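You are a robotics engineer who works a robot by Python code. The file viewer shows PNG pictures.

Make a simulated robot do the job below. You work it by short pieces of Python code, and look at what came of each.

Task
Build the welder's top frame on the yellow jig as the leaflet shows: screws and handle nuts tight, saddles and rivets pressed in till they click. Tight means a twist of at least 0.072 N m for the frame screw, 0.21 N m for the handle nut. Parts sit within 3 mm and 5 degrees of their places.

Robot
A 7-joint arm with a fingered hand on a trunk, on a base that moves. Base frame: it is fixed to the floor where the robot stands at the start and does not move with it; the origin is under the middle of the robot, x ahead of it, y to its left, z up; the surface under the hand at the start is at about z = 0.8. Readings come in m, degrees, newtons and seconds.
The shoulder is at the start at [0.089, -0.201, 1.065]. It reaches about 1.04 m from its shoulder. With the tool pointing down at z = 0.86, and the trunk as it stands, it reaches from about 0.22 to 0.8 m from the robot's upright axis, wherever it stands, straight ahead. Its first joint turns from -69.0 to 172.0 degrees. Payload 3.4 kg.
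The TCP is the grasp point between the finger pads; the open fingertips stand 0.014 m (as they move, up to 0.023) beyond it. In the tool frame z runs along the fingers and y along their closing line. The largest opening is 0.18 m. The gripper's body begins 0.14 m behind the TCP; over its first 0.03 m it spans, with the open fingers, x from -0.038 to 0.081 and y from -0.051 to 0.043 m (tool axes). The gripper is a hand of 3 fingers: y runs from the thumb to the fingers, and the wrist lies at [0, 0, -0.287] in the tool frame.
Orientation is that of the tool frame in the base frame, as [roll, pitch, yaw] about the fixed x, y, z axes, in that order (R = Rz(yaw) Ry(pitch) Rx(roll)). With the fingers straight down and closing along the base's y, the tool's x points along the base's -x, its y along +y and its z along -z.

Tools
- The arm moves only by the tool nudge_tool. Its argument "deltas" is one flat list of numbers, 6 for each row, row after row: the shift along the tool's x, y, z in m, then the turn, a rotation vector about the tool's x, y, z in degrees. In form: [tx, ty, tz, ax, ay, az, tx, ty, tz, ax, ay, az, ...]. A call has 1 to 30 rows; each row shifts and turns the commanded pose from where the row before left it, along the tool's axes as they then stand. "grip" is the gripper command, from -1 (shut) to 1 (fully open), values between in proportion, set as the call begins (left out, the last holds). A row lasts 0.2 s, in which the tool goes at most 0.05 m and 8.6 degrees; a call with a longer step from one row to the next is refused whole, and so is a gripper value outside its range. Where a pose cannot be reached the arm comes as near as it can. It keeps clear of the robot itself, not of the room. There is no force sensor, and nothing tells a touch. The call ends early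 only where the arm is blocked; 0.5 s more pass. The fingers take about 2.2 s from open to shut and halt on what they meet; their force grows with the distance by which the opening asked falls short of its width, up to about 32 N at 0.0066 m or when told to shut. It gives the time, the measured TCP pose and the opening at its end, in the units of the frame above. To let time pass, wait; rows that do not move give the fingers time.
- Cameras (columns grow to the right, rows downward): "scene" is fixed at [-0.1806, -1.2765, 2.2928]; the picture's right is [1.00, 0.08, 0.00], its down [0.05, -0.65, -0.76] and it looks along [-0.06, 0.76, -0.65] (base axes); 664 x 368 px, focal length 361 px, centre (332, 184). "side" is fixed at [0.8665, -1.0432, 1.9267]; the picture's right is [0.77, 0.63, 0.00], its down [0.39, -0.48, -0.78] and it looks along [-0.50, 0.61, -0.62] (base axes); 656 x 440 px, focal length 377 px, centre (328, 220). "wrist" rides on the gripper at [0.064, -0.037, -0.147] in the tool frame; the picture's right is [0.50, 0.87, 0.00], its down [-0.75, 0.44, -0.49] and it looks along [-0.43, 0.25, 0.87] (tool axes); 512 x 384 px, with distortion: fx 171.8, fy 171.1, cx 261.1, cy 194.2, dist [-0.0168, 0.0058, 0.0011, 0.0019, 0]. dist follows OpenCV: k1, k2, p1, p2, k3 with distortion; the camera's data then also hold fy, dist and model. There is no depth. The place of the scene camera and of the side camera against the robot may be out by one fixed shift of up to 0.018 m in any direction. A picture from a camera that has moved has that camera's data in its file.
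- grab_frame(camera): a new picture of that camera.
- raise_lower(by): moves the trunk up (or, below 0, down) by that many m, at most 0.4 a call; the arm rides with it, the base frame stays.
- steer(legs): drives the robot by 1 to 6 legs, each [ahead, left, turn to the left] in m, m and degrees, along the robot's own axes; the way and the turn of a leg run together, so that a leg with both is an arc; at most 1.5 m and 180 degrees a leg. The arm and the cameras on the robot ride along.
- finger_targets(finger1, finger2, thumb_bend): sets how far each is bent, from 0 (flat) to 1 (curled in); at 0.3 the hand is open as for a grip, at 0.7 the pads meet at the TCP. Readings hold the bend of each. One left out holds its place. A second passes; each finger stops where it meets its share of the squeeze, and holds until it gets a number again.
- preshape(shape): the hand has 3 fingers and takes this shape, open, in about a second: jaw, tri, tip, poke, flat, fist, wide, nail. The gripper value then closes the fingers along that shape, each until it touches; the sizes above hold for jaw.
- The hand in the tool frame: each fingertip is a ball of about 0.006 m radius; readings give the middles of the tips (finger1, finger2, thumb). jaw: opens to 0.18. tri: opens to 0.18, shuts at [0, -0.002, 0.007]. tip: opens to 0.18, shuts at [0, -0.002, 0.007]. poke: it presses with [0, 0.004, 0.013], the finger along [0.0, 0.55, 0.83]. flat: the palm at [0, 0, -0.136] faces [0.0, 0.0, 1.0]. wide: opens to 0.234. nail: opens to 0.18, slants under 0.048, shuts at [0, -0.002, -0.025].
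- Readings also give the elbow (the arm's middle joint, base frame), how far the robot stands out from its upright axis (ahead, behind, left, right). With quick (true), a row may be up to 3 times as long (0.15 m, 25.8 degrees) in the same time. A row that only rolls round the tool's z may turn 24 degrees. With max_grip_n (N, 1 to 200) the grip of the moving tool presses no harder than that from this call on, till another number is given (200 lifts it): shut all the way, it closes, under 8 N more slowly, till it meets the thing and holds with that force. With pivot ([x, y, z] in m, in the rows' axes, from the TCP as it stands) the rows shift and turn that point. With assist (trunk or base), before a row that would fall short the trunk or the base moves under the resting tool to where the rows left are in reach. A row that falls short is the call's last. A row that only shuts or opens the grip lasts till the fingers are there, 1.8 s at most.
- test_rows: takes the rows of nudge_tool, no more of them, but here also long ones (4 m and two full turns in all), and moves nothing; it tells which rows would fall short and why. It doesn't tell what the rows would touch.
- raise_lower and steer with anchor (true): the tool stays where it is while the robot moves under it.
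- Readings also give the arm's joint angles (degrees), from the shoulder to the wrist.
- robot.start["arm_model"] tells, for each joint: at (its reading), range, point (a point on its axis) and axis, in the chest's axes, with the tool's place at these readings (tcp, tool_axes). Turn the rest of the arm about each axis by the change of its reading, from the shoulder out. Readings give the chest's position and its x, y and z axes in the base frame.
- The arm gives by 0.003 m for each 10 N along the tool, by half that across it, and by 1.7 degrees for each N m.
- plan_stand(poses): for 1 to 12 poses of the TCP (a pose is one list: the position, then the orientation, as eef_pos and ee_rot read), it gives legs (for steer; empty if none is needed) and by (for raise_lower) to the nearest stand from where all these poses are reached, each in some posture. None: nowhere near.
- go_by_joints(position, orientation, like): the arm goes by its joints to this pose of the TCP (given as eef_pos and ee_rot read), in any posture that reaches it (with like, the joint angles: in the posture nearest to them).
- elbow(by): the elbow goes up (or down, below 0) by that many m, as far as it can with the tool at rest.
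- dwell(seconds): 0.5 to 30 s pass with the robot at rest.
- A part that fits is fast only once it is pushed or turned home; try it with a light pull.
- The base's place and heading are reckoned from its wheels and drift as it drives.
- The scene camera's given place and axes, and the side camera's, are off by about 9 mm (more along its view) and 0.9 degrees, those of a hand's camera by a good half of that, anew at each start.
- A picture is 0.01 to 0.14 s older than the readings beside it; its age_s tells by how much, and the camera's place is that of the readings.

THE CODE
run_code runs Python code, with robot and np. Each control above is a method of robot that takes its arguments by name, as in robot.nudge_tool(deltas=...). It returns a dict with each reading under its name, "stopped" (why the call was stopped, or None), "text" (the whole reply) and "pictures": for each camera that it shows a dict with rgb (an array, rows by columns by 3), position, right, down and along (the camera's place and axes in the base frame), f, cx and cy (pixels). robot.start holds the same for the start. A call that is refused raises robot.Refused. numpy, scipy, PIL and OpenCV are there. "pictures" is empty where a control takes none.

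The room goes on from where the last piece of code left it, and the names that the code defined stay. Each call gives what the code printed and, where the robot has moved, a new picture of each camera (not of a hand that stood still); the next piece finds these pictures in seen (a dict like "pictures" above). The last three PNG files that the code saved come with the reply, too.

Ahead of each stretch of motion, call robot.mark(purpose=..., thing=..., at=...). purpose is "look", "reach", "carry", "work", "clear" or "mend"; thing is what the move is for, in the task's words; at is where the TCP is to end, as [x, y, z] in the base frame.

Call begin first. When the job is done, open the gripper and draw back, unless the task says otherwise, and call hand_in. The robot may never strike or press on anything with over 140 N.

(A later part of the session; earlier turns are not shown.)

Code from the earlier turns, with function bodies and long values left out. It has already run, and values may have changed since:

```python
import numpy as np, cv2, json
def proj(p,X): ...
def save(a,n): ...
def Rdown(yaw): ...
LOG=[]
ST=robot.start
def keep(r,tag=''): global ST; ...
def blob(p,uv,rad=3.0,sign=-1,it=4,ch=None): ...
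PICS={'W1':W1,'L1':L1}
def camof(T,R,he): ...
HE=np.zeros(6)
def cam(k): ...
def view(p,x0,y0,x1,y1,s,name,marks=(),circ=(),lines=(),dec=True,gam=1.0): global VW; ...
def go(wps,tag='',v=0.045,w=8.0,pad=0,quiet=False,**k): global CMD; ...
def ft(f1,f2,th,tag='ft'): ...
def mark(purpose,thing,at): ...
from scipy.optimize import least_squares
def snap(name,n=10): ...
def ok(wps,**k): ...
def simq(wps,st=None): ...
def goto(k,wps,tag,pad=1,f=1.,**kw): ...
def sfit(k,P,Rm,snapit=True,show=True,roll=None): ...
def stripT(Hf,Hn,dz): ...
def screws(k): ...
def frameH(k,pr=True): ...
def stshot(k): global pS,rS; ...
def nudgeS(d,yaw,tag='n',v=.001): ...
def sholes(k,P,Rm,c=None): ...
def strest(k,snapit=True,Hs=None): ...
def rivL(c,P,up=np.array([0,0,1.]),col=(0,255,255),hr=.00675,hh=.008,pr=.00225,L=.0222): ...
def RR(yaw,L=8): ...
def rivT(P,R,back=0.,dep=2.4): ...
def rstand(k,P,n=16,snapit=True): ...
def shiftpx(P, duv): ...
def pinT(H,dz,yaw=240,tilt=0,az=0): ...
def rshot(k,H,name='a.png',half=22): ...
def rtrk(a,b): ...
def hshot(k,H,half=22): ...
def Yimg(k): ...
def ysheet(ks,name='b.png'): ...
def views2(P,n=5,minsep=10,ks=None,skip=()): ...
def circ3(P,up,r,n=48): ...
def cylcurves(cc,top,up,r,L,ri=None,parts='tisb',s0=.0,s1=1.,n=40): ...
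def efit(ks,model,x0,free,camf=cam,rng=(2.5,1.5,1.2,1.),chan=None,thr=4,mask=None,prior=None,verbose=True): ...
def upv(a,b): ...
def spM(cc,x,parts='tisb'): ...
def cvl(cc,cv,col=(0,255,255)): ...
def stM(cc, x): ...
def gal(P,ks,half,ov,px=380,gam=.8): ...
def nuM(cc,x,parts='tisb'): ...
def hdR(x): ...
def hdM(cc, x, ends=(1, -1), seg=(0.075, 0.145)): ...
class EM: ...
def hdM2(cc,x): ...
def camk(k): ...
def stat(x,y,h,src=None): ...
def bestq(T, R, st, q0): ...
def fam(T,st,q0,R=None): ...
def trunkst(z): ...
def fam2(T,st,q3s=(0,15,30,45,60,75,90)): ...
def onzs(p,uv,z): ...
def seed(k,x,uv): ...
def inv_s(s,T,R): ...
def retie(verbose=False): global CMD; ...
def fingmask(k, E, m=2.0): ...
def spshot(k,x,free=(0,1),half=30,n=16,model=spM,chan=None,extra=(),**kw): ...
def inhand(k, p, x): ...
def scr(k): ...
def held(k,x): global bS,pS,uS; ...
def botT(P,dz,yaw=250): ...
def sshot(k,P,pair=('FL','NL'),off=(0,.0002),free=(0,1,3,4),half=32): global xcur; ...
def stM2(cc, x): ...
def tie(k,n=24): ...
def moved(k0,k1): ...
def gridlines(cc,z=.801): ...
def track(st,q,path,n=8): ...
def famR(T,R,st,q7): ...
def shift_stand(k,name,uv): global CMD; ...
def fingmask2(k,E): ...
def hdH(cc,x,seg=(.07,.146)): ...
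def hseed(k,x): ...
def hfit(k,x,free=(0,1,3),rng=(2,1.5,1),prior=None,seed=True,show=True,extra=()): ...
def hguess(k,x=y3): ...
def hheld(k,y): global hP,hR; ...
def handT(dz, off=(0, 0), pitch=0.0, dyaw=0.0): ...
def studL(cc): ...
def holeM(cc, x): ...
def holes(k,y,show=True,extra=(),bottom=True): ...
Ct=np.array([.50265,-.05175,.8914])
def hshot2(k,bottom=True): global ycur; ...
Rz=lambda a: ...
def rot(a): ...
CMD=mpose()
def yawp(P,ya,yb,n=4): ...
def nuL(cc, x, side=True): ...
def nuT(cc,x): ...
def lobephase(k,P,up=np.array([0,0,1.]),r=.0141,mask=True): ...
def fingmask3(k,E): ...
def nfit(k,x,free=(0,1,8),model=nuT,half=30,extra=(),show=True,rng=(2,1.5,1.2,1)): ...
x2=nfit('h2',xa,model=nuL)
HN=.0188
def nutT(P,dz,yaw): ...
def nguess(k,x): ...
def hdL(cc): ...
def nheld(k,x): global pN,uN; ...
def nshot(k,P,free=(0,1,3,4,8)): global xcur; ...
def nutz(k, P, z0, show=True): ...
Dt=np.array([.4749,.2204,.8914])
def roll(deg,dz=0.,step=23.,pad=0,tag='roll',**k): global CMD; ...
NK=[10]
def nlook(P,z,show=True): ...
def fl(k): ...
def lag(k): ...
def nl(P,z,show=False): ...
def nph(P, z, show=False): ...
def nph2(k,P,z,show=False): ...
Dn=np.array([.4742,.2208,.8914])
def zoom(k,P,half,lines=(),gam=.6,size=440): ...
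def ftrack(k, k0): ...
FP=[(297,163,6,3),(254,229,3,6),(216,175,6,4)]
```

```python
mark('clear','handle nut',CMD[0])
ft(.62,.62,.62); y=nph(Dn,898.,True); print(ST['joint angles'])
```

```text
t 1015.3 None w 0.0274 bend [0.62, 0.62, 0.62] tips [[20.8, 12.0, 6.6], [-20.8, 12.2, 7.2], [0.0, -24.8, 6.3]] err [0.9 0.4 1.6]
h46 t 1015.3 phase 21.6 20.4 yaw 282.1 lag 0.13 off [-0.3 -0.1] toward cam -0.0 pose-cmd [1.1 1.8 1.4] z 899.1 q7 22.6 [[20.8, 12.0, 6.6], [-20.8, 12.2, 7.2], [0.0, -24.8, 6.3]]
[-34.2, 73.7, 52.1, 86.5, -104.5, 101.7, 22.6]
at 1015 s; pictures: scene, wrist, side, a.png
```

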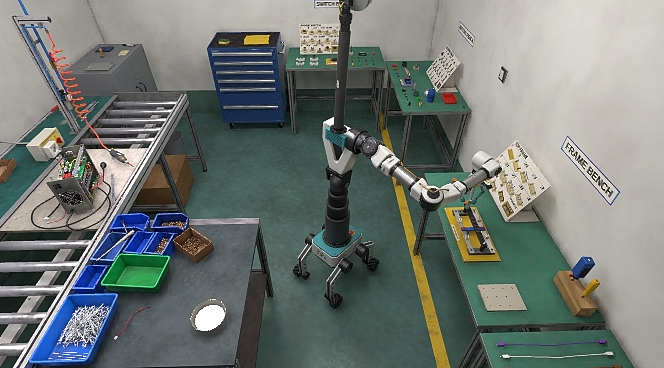

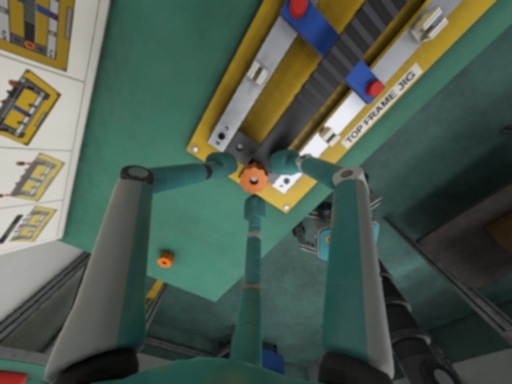

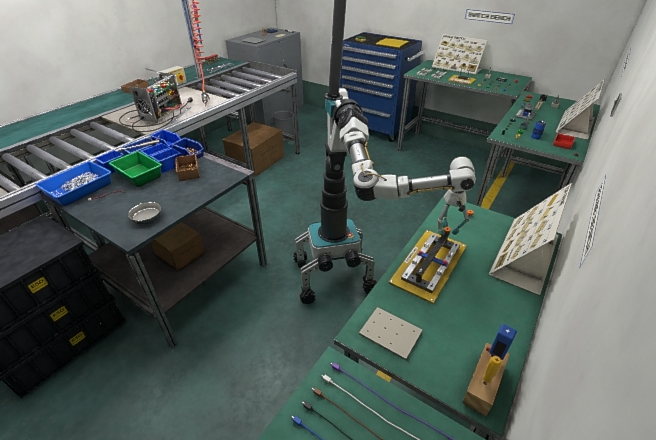

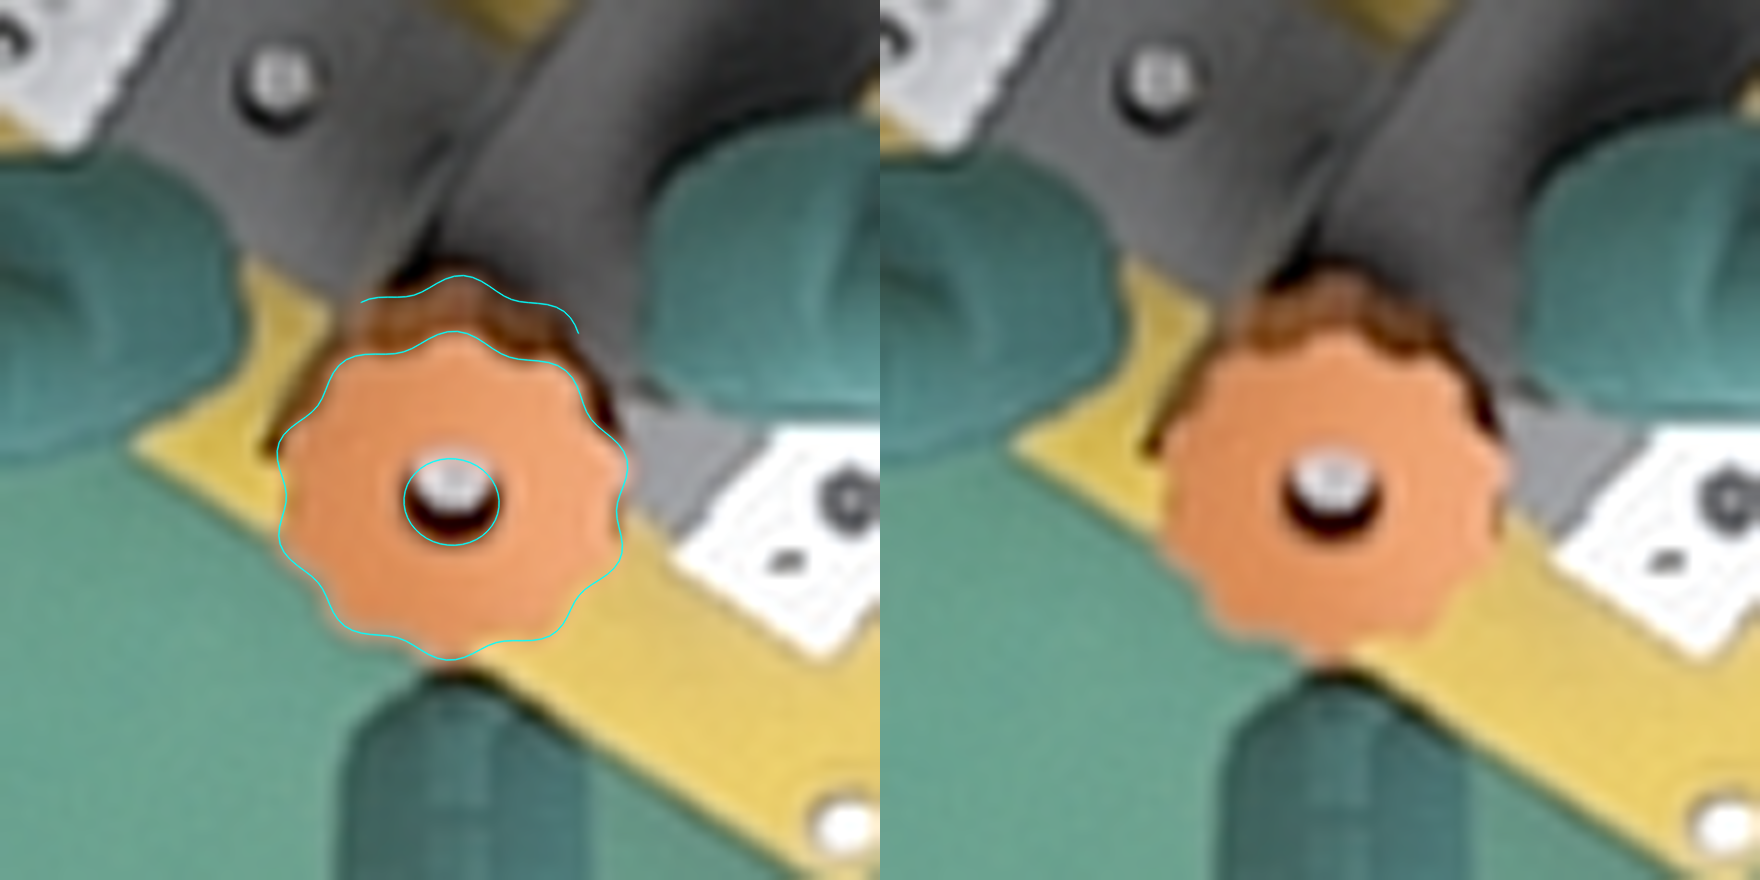

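```python
i0_=[i for i,(t,r) in enumerate(LOG) if r['time']>920][0]
for tag,r in LOG[i0_:i0_+24]:
    print(tag,r['time'],np.round(np.array(r['eef_pos'])*1e3,1),r['ee_rot'],r['joint angles'],r['bend'],np.round(np.array(r['fingertips'])*1e3,1).tolist())
print(HN,x2,Ct,Dt)
```

```text
ih 920.9 [488.   75.1 879.5] [-180.0, 1.2, -84.5] [-30.5, 75.3, 37.1, 124.2, -98.9, 97.4, 69.8] [0.64, 0.64, 0.66] [[18.9, 9.8, 7.6], [-17.5, 9.9, 7.9], [0.5, -17.7, 8.8]]
up 924.1 [533.5 123.9 929.6] [179.8, 0.1, -92.4] [-27.4, 94.3, 31.4, 113.7, -86.8, 88.8, 78.8] [0.59, 0.59, 0.6] [[26.7, 14.8, 7.2], [-26.5, 14.4, 7.2], [0.1, -29.5, 7.1]]
standE 927.0 [307.9 408.5 930.4] [179.9, 0.0, -91.9] [-27.4, 94.3, 31.4, 113.8, -86.8, 88.8, 78.8] [0.59, 0.59, 0.6] [[26.7, 14.8, 7.2], [-26.5, 14.4, 7.2], [0.1, -29.5, 7.1]]
tonut 929.9 [408.3 497.6 841.5] [-179.9, 0.0, -5.2] [-53.9, 117.9, 32.2, 87.8, -72.8, 63.0, -19.8] [0.59, 0.59, 0.6] [[26.7, 14.8, 7.2], [-26.5, 14.4, 7.2], [0.1, -29.5, 7.1]]
tonut 931.4 [408.1 497.  819.4] [179.7, 0.0, -5.7] [-54.3, 120.4, 27.7, 87.4, -70.4, 58.5, -19.8] [0.59, 0.59, 0.6] [[26.7, 14.8, 7.2], [-26.5, 14.4, 7.2], [0.1, -29.5, 7.1]]
ft 932.8 [408.1 497.3 819.9] [179.8, 0.0, -5.7] [-54.3, 120.4, 27.7, 87.4, -70.4, 58.5, -19.8] [0.64, 0.65, 0.66] [[16.3, 9.7, 8.8], [-16.7, 9.0, 7.8], [-0.1, -16.5, 7.7]]
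cnut 936.4 [475.  218.4 919.5] [-179.9, 0.1, 101.7] [-30.6, 74.0, 52.7, 86.3, -105.3, 105.9, -157.8] [0.64, 0.64, 0.66] [[16.3, 9.7, 8.8], [-15.6, 10.2, 7.7], [-0.1, -14.5, 7.3]]
cnut 937.5 [471.3 218.9 912.6] [175.5, -0.2, 101.7] [-35.5, 70.3, 58.0, 92.1, -107.3, 102.7, -156.5] [0.64, 0.64, 0.66] [[16.3, 9.7, 8.8], [-15.6, 10.2, 7.7], [-0.1, -14.5, 7.3]]
inut 938.7 [471.9 217.2 908.1] [175.5, -0.2, 101.7] [-35.5, 70.2, 57.5, 91.8, -107.4, 102.1, -156.7] [0.64, 0.64, 0.66] [[16.3, 9.7, 8.8], [-15.6, 10.2, 7.7], [-0.1, -14.5, 7.3]]
inut 939.6 [472.7 216.9 903.1] [175.5, -0.2, 101.7] [-35.6, 70.0, 57.0, 91.8, -107.5, 101.6, -156.7] [0.64, 0.64, 0.66] [[16.3, 9.7, 8.8], [-15.6, 10.2, 7.7], [-0.1, -14.5, 7.3]]
inut 940.7 [472.2 217.7 902.4] [175.4, -0.2, 101.7] [-35.6, 69.9, 56.7, 91.8, -107.6, 101.1, -156.7] [0.64, 0.64, 0.66] [[16.3, 9.7, 8.8], [-15.6, 10.2, 7.7], [-0.1, -14.5, 7.3]]
n 941.5 [474.9 218.  900.8] [175.4, -0.2, 101.7] [-35.5, 70.1, 56.6, 91.6, -107.5, 101.0, -156.7] [0.65, 0.65, 0.66] [[15.8, 6.3, 7.4], [-15.8, 7.2, 7.0], [0.1, -18.1, 7.6]]
ft 942.6 [473.  217.7 901.4] [175.5, -0.2, 101.7] [-35.6, 70.0, 56.6, 91.8, -107.5, 101.2, -156.6] [0.62, 0.62, 0.62] [[20.6, 12.2, 8.4], [-22.1, 11.4, 7.1], [-0.2, -25.1, 8.3]]
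n 944.0 [475.4 219.1 902.3] [179.8, -0.1, 109.8] [-35.5, 74.1, 53.8, 86.3, -103.8, 102.1, -165.6] [0.62, 0.62, 0.62] [[20.6, 12.2, 8.4], [-22.1, 11.4, 7.1], [-0.2, -25.1, 8.3]]
ft 945.1 [474.9 218.9 902.4] [179.8, -0.1, 109.8] [-35.5, 74.1, 53.8, 86.4, -103.8, 102.1, -165.6] [0.65, 0.65, 0.65] [[16.1, 9.3, 8.0], [-14.9, 9.1, 7.8], [-0.1, -17.6, 7.3]]
roll 946.7 [475.4 217.2 901.9] [179.8, -0.1, 29.8] [-32.0, 73.4, 51.6, 86.4, -105.3, 103.2, -85.9] [0.65, 0.64, 0.65] [[16.1, 9.2, 6.9], [-16.3, 8.8, 7.1], [0.4, -19.6, 8.8]]
roll 949.8 [475.6 218.3 900.1] [-179.9, 0.1, 140.0] [-25.3, 71.4, 48.1, 86.5, -108.4, 105.9, 163.2] [0.65, 0.65, 0.65] [[16.1, 9.2, 6.9], [-15.7, 9.0, 6.8], [-0.3, -17.8, 6.6]]
ft 950.7 [475.5 218.1 900.5] [-180.0, 0.0, 140.0] [-25.3, 71.4, 48.2, 86.5, -108.3, 106.0, 163.1] [0.62, 0.62, 0.62] [[21.3, 13.6, 7.0], [-21.2, 12.6, 7.8], [-0.1, -23.8, 7.3]]
roll 954.5 [476.6 218.8 902.5] [179.9, 0.0, 109.8] [-40.7, 75.4, 56.2, 86.1, -101.7, 99.7, -165.1] [0.62, 0.62, 0.62] [[20.4, 12.0, 6.4], [-21.2, 12.6, 7.8], [-0.1, -23.8, 7.3]]
ft 955.8 [474.8 217.6 903.2] [179.8, 0.1, 109.9] [-40.8, 75.3, 56.2, 86.2, -101.9, 99.8, -165.0] [0.65, 0.65, 0.66] [[15.6, 9.5, 6.4], [-14.3, 8.5, 7.5], [0.1, -16.3, 7.7]]
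roll 959.5 [474.3 218.5 901.4] [-179.8, 0.0, 139.6] [-26.6, 72.0, 49.0, 86.5, -107.7, 105.8, 163.7] [0.65, 0.65, 0.66] [[15.6, 9.5, 6.4], [-14.3, 8.5, 7.5], [0.4, -17.6, 7.9]]
ft 960.5 [475.4 218.8 899.1] [-179.7, 0.1, 139.8] [-26.6, 72.0, 49.0, 86.5, -107.7, 105.6, 163.5] [0.62, 0.62, 0.62] [[21.2, 12.0, 7.1], [-21.6, 13.3, 8.1], [0.6, -24.1, 7.7]]
roll 964.1 [474.9 218.8 899.4] [-179.8, 0.1, 109.7] [-41.5, 75.4, 56.5, 86.1, -101.4, 99.4, -165.1] [0.62, 0.62, 0.62] [[21.2, 12.0, 7.1], [-21.6, 13.3, 8.1], [0.6, -24.1, 7.7]]
ft 965.2 [474.4 218.7 899.8] [-179.8, 0.1, 109.7] [-41.5, 75.4, 56.4, 86.1, -101.4, 99.4, -165.1] [0.65, 0.65, 0.66] [[15.4, 9.5, 8.3], [-15.7, 9.9, 8.3], [-0.2, -17.1, 6.8]]
0.0188 [404.35218166 497.01728351 819.8          0.           0.
  27.77815917   7.68133346  13.4          6.28794056   0.59940947] [ 0.50265 -0.05175  0.8914 ] [0.4749 0.2204 0.8914]
at 1015 s; pictures: none, as the robot has not moved
```

```python
N0p=np.array([.4685,.5065,.8198])
```

```text
at 1015 s; pictures: none, as the robot has not moved
```

```python
mk=[]
for yaw,col in [(0,(255,0,0)),(15,(0,255,0)),(30,(0,0,255)),(45,(255,255,0))]:
    for z in (.845,.82):
        cc=camof(np.r_[N0p[:2],z],Rdown(yaw),HE); u=proj(cc,np.r_[Dn[:2],.88]); print(yaw,z,np.round(u)); mk.append((u,col))
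save(view(PICS['h46'],0,0,512,384,2,None,marks=mk),'a.png')
Y=15
w=[(np.array([.474,.232,.932]),Rdown(288)),(np.array([.470,.44,.90]),Rdown(355)),(np.r_[N0p[:2],.845],Rdown(Y)),(np.r_[N0p[:2],.821],Rdown(Y)),(np.r_[N0p[:2],.86]+[.01,-.02,0],Rdown(Y+3)),(np.array([.50,.33,.945]),Rdown(Y+18)),(np.array([.505,.05,.945]),Rdown(55)),(np.r_[Ct[:2],.92],Rdown(62)),(np.r_[Ct[:2],.90],Rdown(62)),(np.r_[Ct[:2],.90],Rdown(300)),(np.r_[Ct[:2],.90],Rdown(180)),(np.r_[Ct[:2],.90],Rdown(95))]
simq(w); print(ok(w[:9]))
```

```text
0 0.845 [467. 299.]
0 0.82 [493. 324.]
15 0.845 [408. 324.]
15 0.82 [423. 348.]
30 0.845 [356. 340.]
30 0.82 [365. 362.]
45 0.845 [307. 348.]
45 0.82 [311. 370.]
[474 232 932] [ -33   77   52   85 -102  104   18] e 0.0000 elbow [0.21 0.   1.14] min z 1.13 wrist [0.47 0.23 1.22]
[470 440 900] [-52 109  41  80 -76  76 -31] e 0.0000 elbow [0.29 0.14 1.27] min z 1.15 wrist [0.47 0.44 1.19]
[468 506 845] [-65 120  43  73 -71  67 -50] e 0.0000 elbow [0.31 0.21 1.26] min z 1.26 wrist [0.47 0.51 1.13]
[468 506 821] [-66 121  40  72 -68  64 -50] e 0.0000 elbow [0.31 0.22 1.26] min z 1.26 wrist [0.47 0.51 1.11]
[479 486 860] [-61 118  40  73 -70  68 -55] e 0.0000 elbow [0.31 0.2  1.27] min z 1.26 wrist [0.48 0.49 1.15]
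[500 330 945] [-39  96  42  78 -86  90 -80] e 0.0000 elbow [0.26 0.06 1.23] min z 1.23 wrist [0.5  0.33 1.23]
[505  50 945] [ -40   69   75   69 -116  111 -138] e 0.0000 elbow [ 0.18 -0.03  1.12] min z 1.12 wrist [0.5  0.05 1.23]
[503 -52 920] [ -45   66   83   58 -121  107 -160] e 0.0000 elbow [ 0.16 -0.04  1.12] min z 1.12 wrist [ 0.5  -0.05  1.21]
[503 -52 900] [ -44   65   80   58 -121  105 -160] e 0.0000 elbow [ 0.15 -0.04  1.11] min z 1.11 wrist [ 0.5  -0.05  1.19]
[503 -52 900] [ -28   63   79   60 -135  112  -42] e 0.0000 elbow [ 0.16 -0.02  1.08] min z 1.08 wrist [ 0.5  -0.05  1.19]
[503 -52 900] [ -20   62   79   61 -143  115   75] e 0.0000 elbow [ 0.17 -0.01  1.06] min z 1.06 wrist [ 0.5  -0.05  1.19]
[503 -52 900] [ -22   62   79   61 -142  115  160] e 0.0000 elbow [ 0.17 -0.01  1.06] min z 1.06 wrist [ 0.5  -0.05  1.19]
True
at 1015 s; pictures: scene, wrist, side, a.png
```

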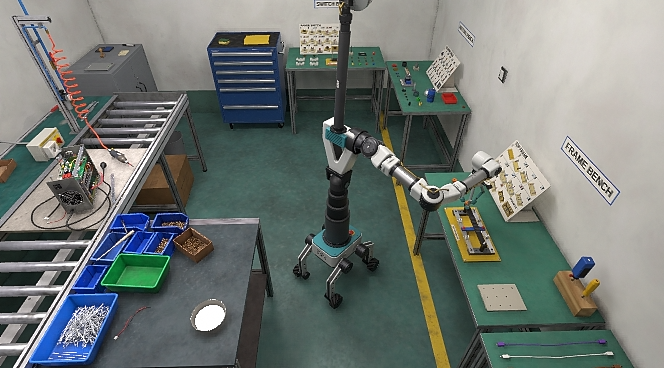

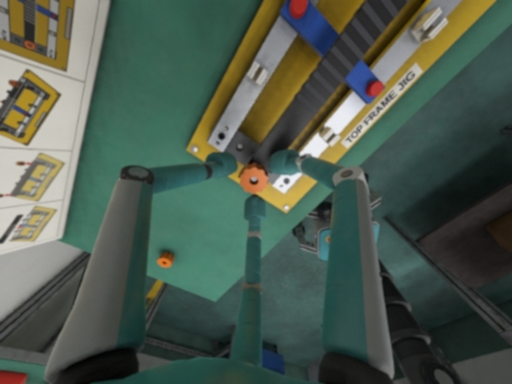

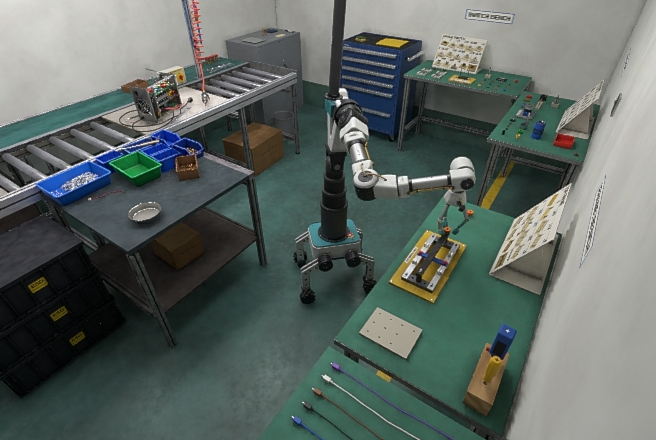

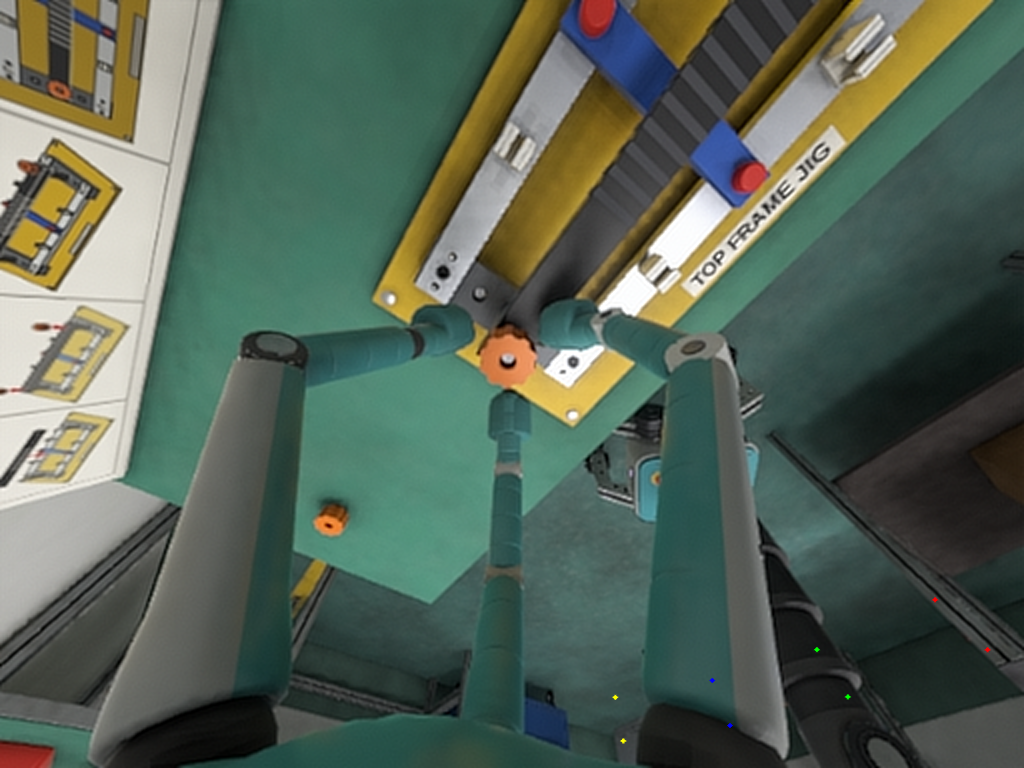

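```python
print([j['range'] for j in robot.start['arm_model']['joints']] if 'joints' in robot.start['arm_model'] else robot.start['arm_model'].keys())
Y=2
w=[(CMD[0]+[0,.002,.026],Rdown(284),.02),(np.array([.472,.29,.935]),Rdown(302)),(np.array([.469,.46,.885]),Rdown(348)),(np.r_[N0p[:2],.845]-[.0012,.0016,0],Rdown(Y),.03)]
rest=[(np.r_[N0p[:2],.821],Rdown(Y)),(np.array([.50,.33,.945]),Rdown(Y+22)),(np.r_[Ct[:2],.92],Rdown(62)),(np.r_[Ct[:2],.90],Rdown(62)),(np.r_[Ct[:2],.90],Rdown(300)),(np.r_[Ct[:2],.90],Rdown(180)),(np.r_[Ct[:2],.90],Rdown(95))]
print(ok(w+rest))
assert ok(w)
mark('reach','handle nut',N0p)
go(w,'tonut',pad=1,grip=-.47)
snap('i1',24); x0=np.r_[N0p*1e3,0,0,27.6,7.6,13.4,0,.62]; xa=nfit('i1',x0,(0,1,8),nuL)
cc=cam('i1'); P=np.r_[Dn[:2],.8982]; up=np.array([0,0,1.])
L=[(proj(cc,circ3(P-[0,0,d*1e-3],up,r,60)[0]),col) for d,r,col in [(0,.0139,(0,255,255)),(13.5,.0139,(0,255,255))]]+hdL(cc)
save(np.hstack([zoom('i1',P-[0,0,.02],36,L,size=900),zoom('i1',P-[0,0,.02],36,size=900)]),'b.png')
```

```text
dict_keys(['at', 'range', 'point', 'axis', 'slides', 'tcp', 'tool_axes'])
True
t 1018.6 pos [467.2 508.1 846.6] w 0.0485 q [-56 123  29  75 -63  63 -38] err [-0.1  3.2  1.6] [-0.17  0.24  0.28]
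i1 t 1018.6 nut [468.82 505.89 819.8    0.     0.  ] phase 18.1 rel. to hand 15.8 in tool [ 1.4  1.6 26.7] TCP z 846.5 pose-cmd [0.2 2.6 1.5] [[26.2, 15.4, 7.2], [-26.4, 14.4, 6.8], [-0.8, -31.0, 6.8]]
at 1019 s; pictures: scene, wrist, side, a.png, b.png
```

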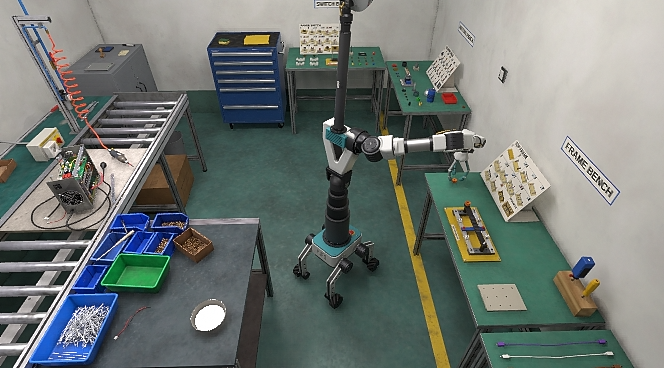

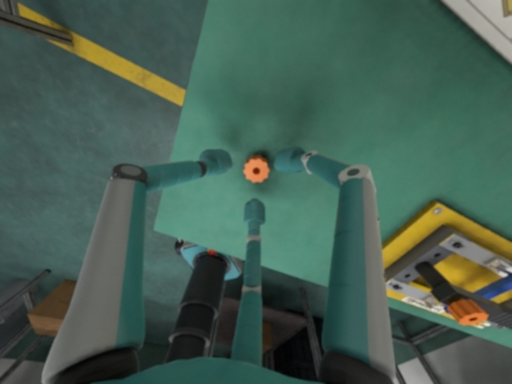

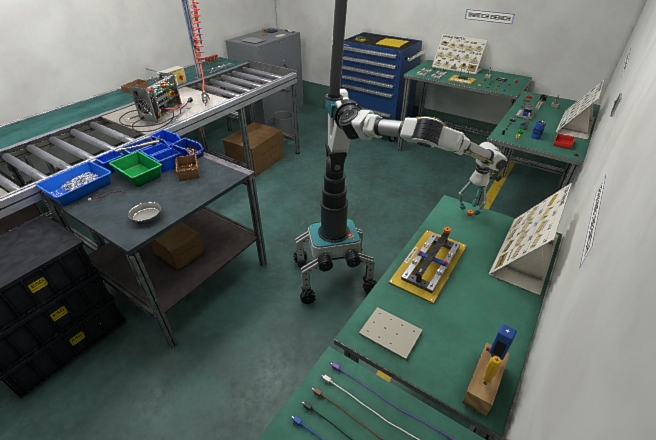

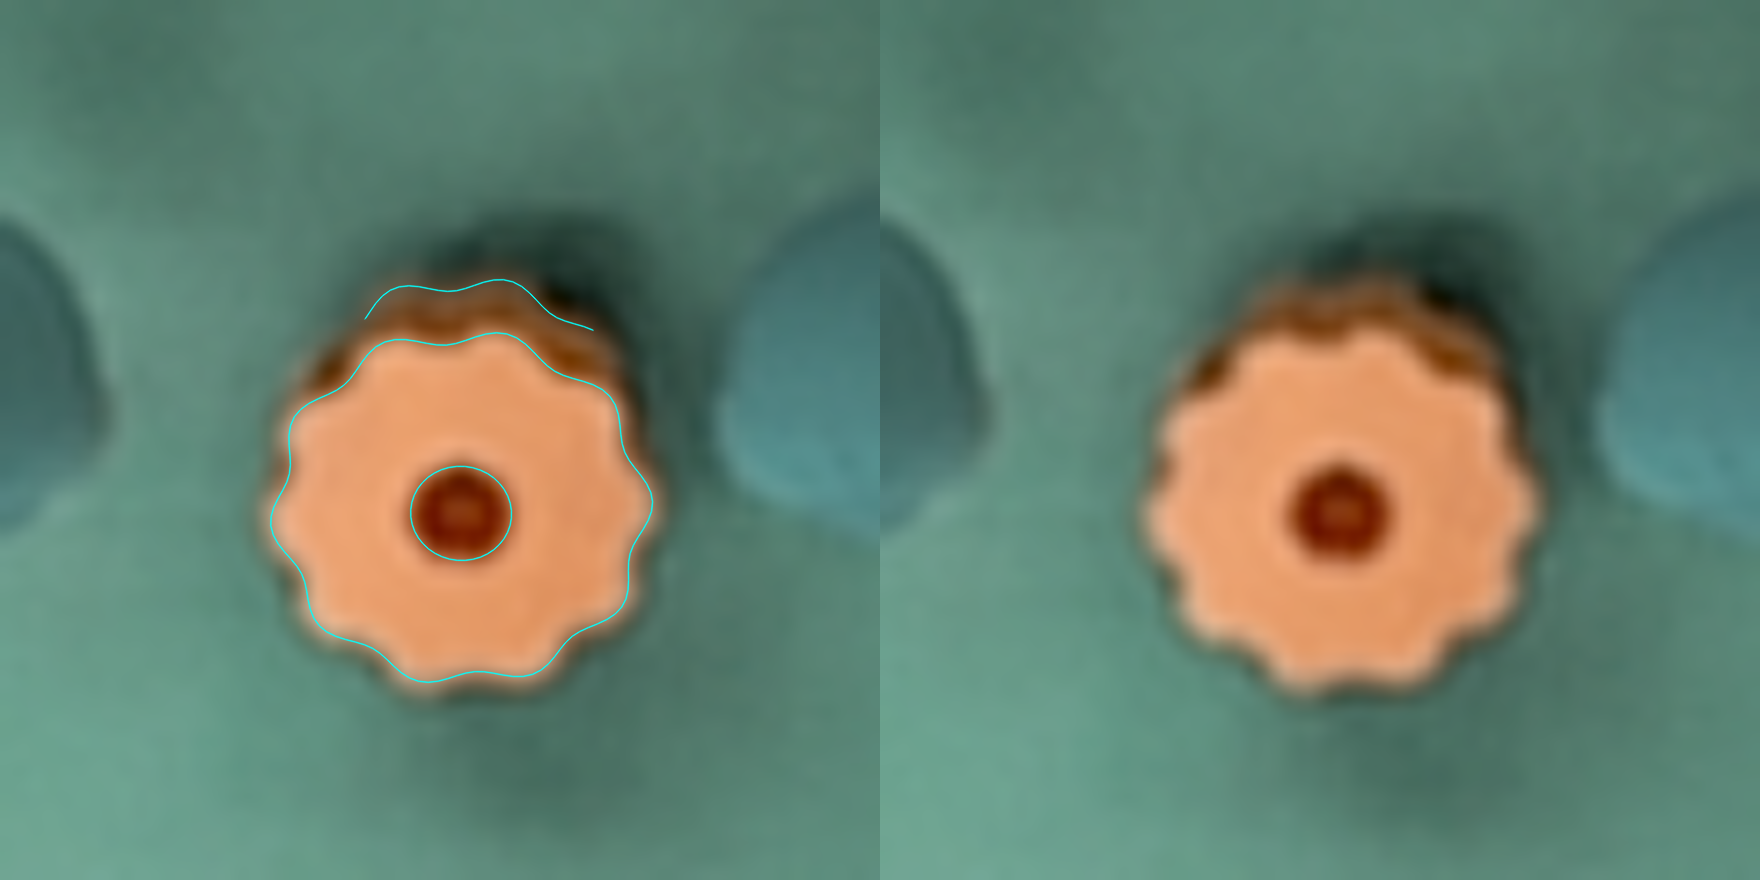

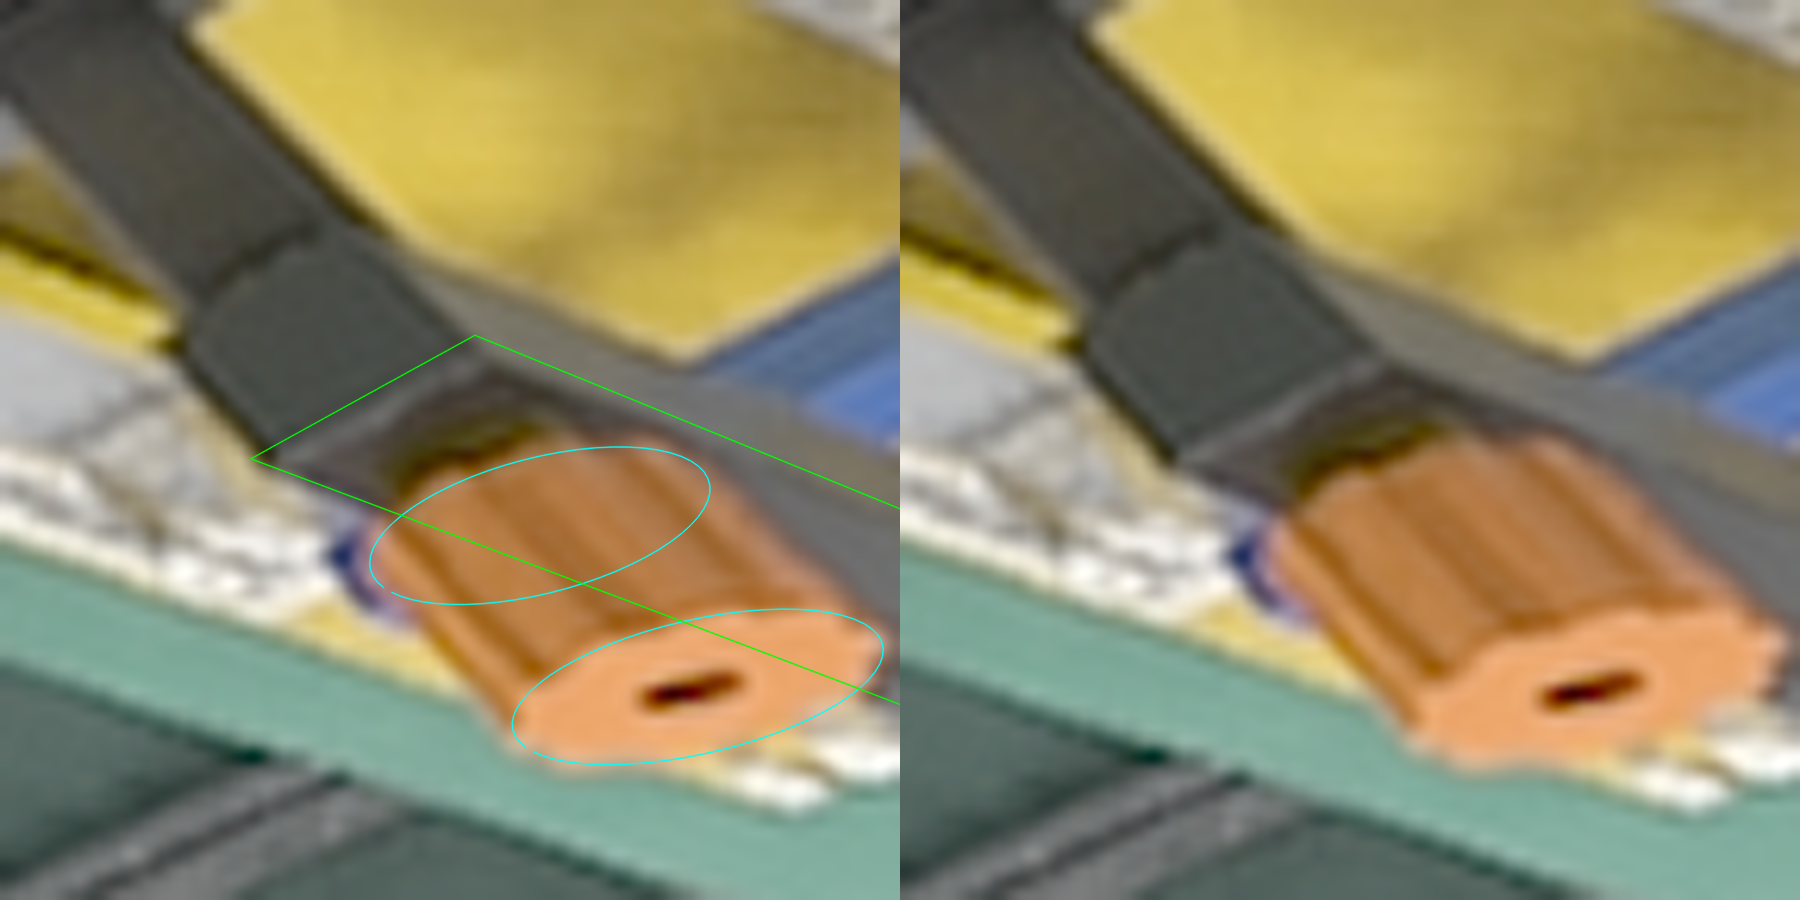

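```python
cc=cam('i1'); P=np.r_[Dn[:2],.8982]
L=[(proj(cc,circ3(P-[0,0,d*1e-3],up,r,60)[0]),col) for d,r,col in [(20.3,.008,(255,0,0)),(20.3,.0095,(255,255,0))]]
u=proj(cc,P-[0,0,.018]); box=(int(u[0])-20,int(u[1])-16,int(u[0])+20,int(u[1])+16)
im=PICS['i1']['f32'][box[1]:box[3],box[0]:box[2]]; im=np.clip((im-15)/110,0,1)**.7*255
save(np.hstack([view(PICS['i1'],*box,22,None,gam=.5,lines=L),cv2.resize(im.astype(np.uint8),None,fx=22,fy=22,interpolation=cv2.INTER_CUBIC)]),'b.png')
# spare nut: bore centre from all pictures of this stand that show it
obs=[]
for k in ['i1']+['h%d'%i for i in range(13,47)]:
    cc=cam(k); u=proj(cc,np.array([.4688,.5059,.8198]))
    if not(8<u[0]<504 and 8<u[1]<376): continue
    im=PICS[k]['f32']; p=im[int(u[1])-4:int(u[1])+5,int(u[0])-4:int(u[0])+5]
    if (p[...,0]-p[...,2]>30).mean()<.75: continue
    obs.append((k,cc,blob(PICS[k],u,3,-1,ch=[0,1,0])))
r=least_squares(lambda x:np.concatenate([proj(cc,x*1e-3)-u for k,cc,u in obs]),[468.8,505.9,819.8],loss='soft_l1',f_scale=.3); print(r.x,[(o[0],np.round(e,1)) for o,e in zip(obs,r.fun.reshape(-1,2))])
y,_=efit(['i1'],nuT,xa,[0,1,5,8],rng=(1.2,1),chan=[1,-1,0]); y,_=efit(['i1'],nuT,xa,[0,1,5,8],rng=(1.2,1),chan=[1,0,0])
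```

```text
[469.32809536 507.36090263 819.83454563] [('i1', array([-0.9, -1.1])), ('h13', array([-0.2,  0. ])), ('h16', array([-0.2, -0. ])), ('h18', array([-0.3,  0.1])), ('h20', array([-0. ,  0.1])), ('h22', array([-0.2,  0.2])), ('h23', array([0.1, 0.4])), ('h24', array([-0. ,  0.1])), ('h25', array([-0. ,  0.2])), ('h26', array([0.2, 0.3])), ('h27', array([-0. ,  0.3])), ('h33', array([-0.1,  0.4])), ('h34', array([0.1, 0.2])), ('h35', array([0.3, 0.3])), ('h39', array([0.1, 0.2])), ('h40', array([0.2, 0.4])), ('h41', array([0.1, 0.3])), ('h45', array([0.1, 0.2])), ('h46', array([0.1, 0.1]))]
[469.13 506.01 819.8    0.     0.    28.79   7.6   13.4   17.38   0.62] sd [0.08 0.08 0.12 0.66] n 108 med 0.13
[468.78 505.86 819.8    0.     0.    27.87   7.6   13.4   18.     0.62] sd [0.04 0.04 0.07 0.47] n 160 med 0.02
at 1019 s; pictures: b.png
```

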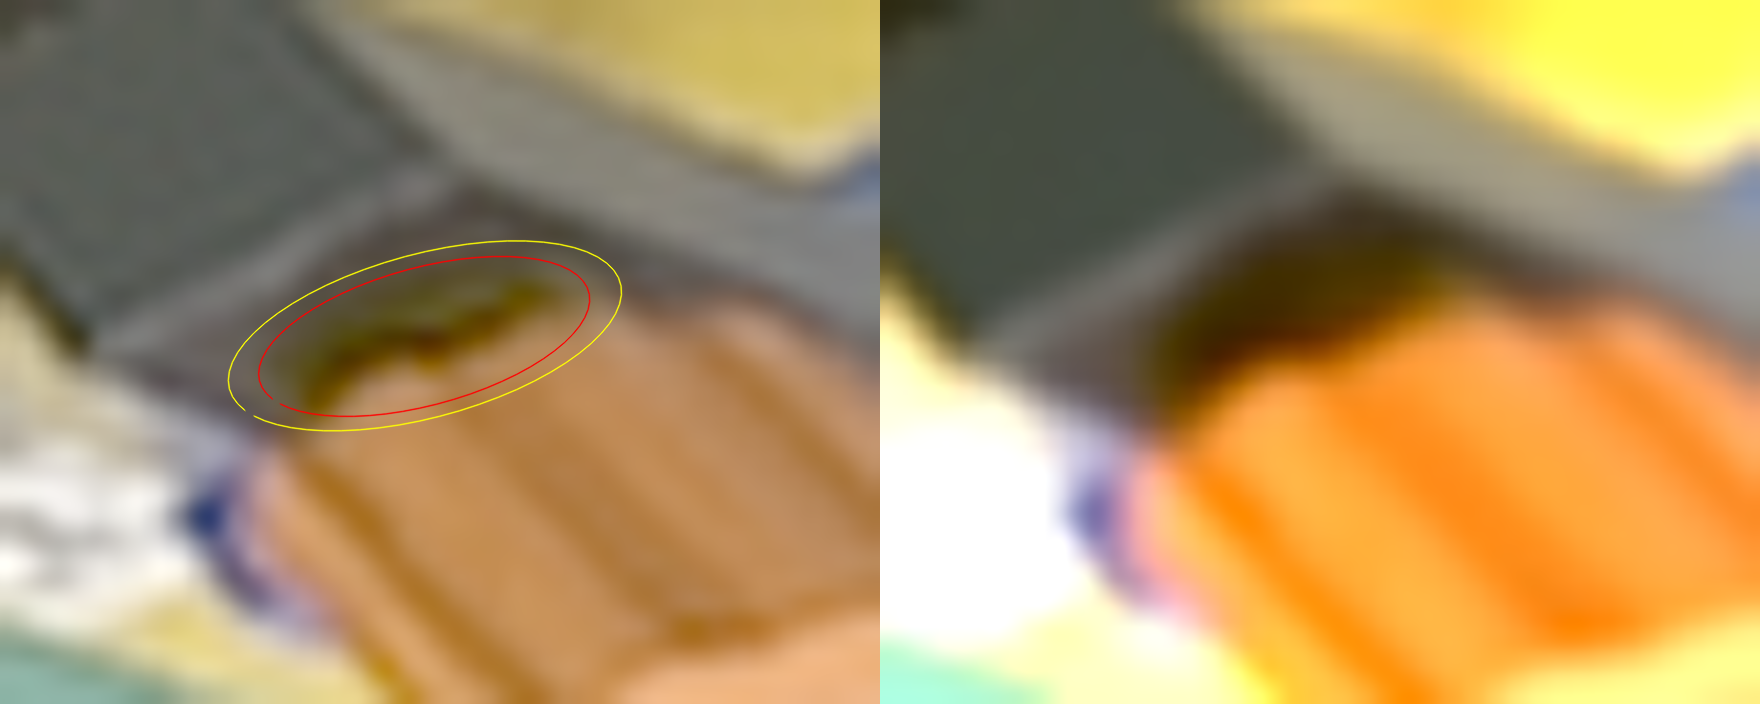

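```python
Pn=np.array([.4689,.5060,.8215])
goto('i1',[(Pn,Rdown(17.5),.012,6)],'tonut',pad=1,f=.8)
snap('i2',16); xa=nfit('i2',np.r_[Pn[:2]*1e3,820.3,0,0,27.6,7.6,13.4,0,.62],(0,1,8),nuL)
```

```text
t 1019.7 pos [470.3 505.8 822.3] w 0.0485 q [-58 124  27  75 -62  59 -54] err [1.6 1.8 2. ] [-0.17 -0.22  0.28]
i2 t 1019.7 nut [469.93 505.56 820.3    0.     0.  ] phase 17.8 rel. to hand 0.3 in tool [ 0.  -0.2  1.7] TCP z 822.0 pose-cmd [1.2 1.5 1.7] [[26.2, 15.4, 7.2], [-26.4, 14.4, 6.8], [-0.8, -31.0, 6.8]]
at 1020 s; pictures: scene, wrist, side, a.png
```

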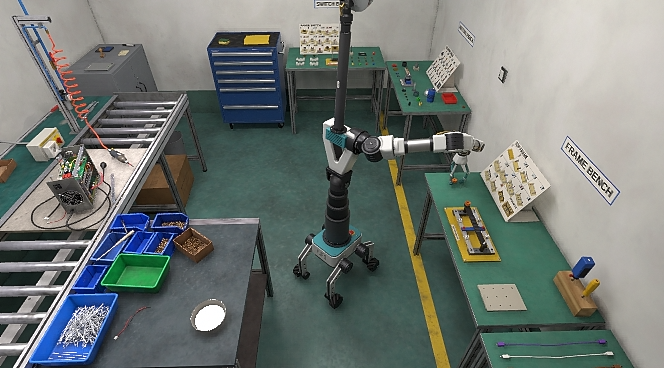

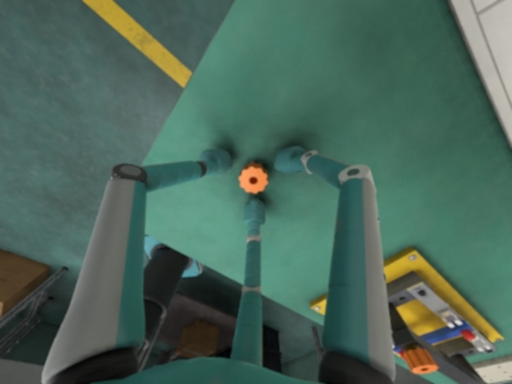

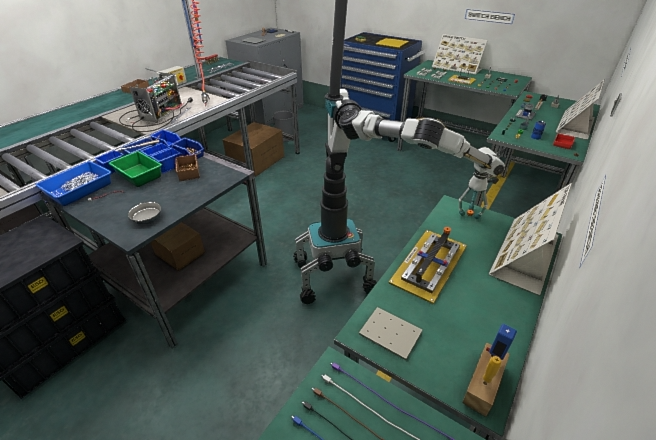

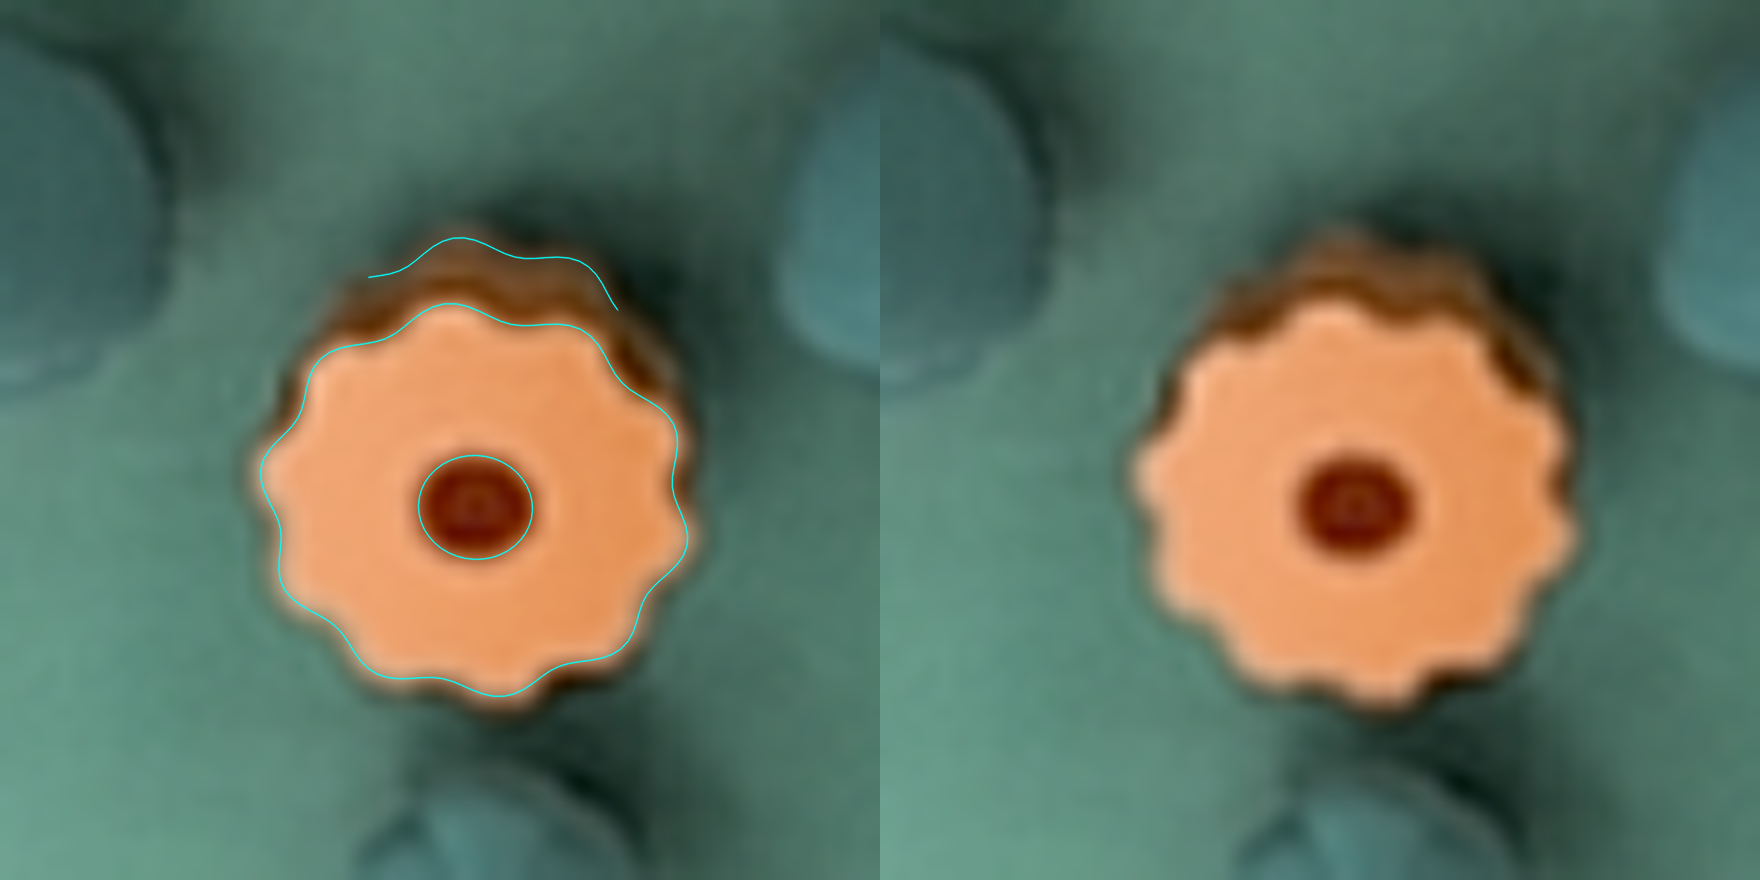

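```python
ft(.658,.658,.658)
snap('i3',16); xb=nfit('i3',xa,(0,1,8),nuL); xb2=nfit('i3',xb,(0,1,3,4,8),nuL)
```

```text
t 1021.1 None w 0.0163 bend [0.65, 0.65, 0.65] tips [[16.5, 9.4, 7.0], [-15.4, 8.9, 8.7], [-0.3, -17.9, 7.9]] err [1.8 1.7 2. ]
i3 t 1021.1 nut [470.12 504.69 820.3    0.     0.  ] phase 18.1 rel. to hand 0.5 in tool [-0.2  0.5  1.6] TCP z 821.9 pose-cmd [1.4 1.3 1.6] [[16.5, 9.4, 7.0], [-15.4, 8.9, 8.7], [-0.3, -17.9, 7.9]]
i3 t 1021.1 nut [470.1  504.68 820.3   -0.66   0.02] phase 18.2 rel. to hand 0.6 in tool [-0.2  0.5  1.6] TCP z 821.9 pose-cmd [1.4 1.3 1.6] [[16.5, 9.4, 7.0], [-15.4, 8.9, 8.7], [-0.3, -17.9, 7.9]]
at 1021 s; pictures: scene, wrist, side, a.png
```

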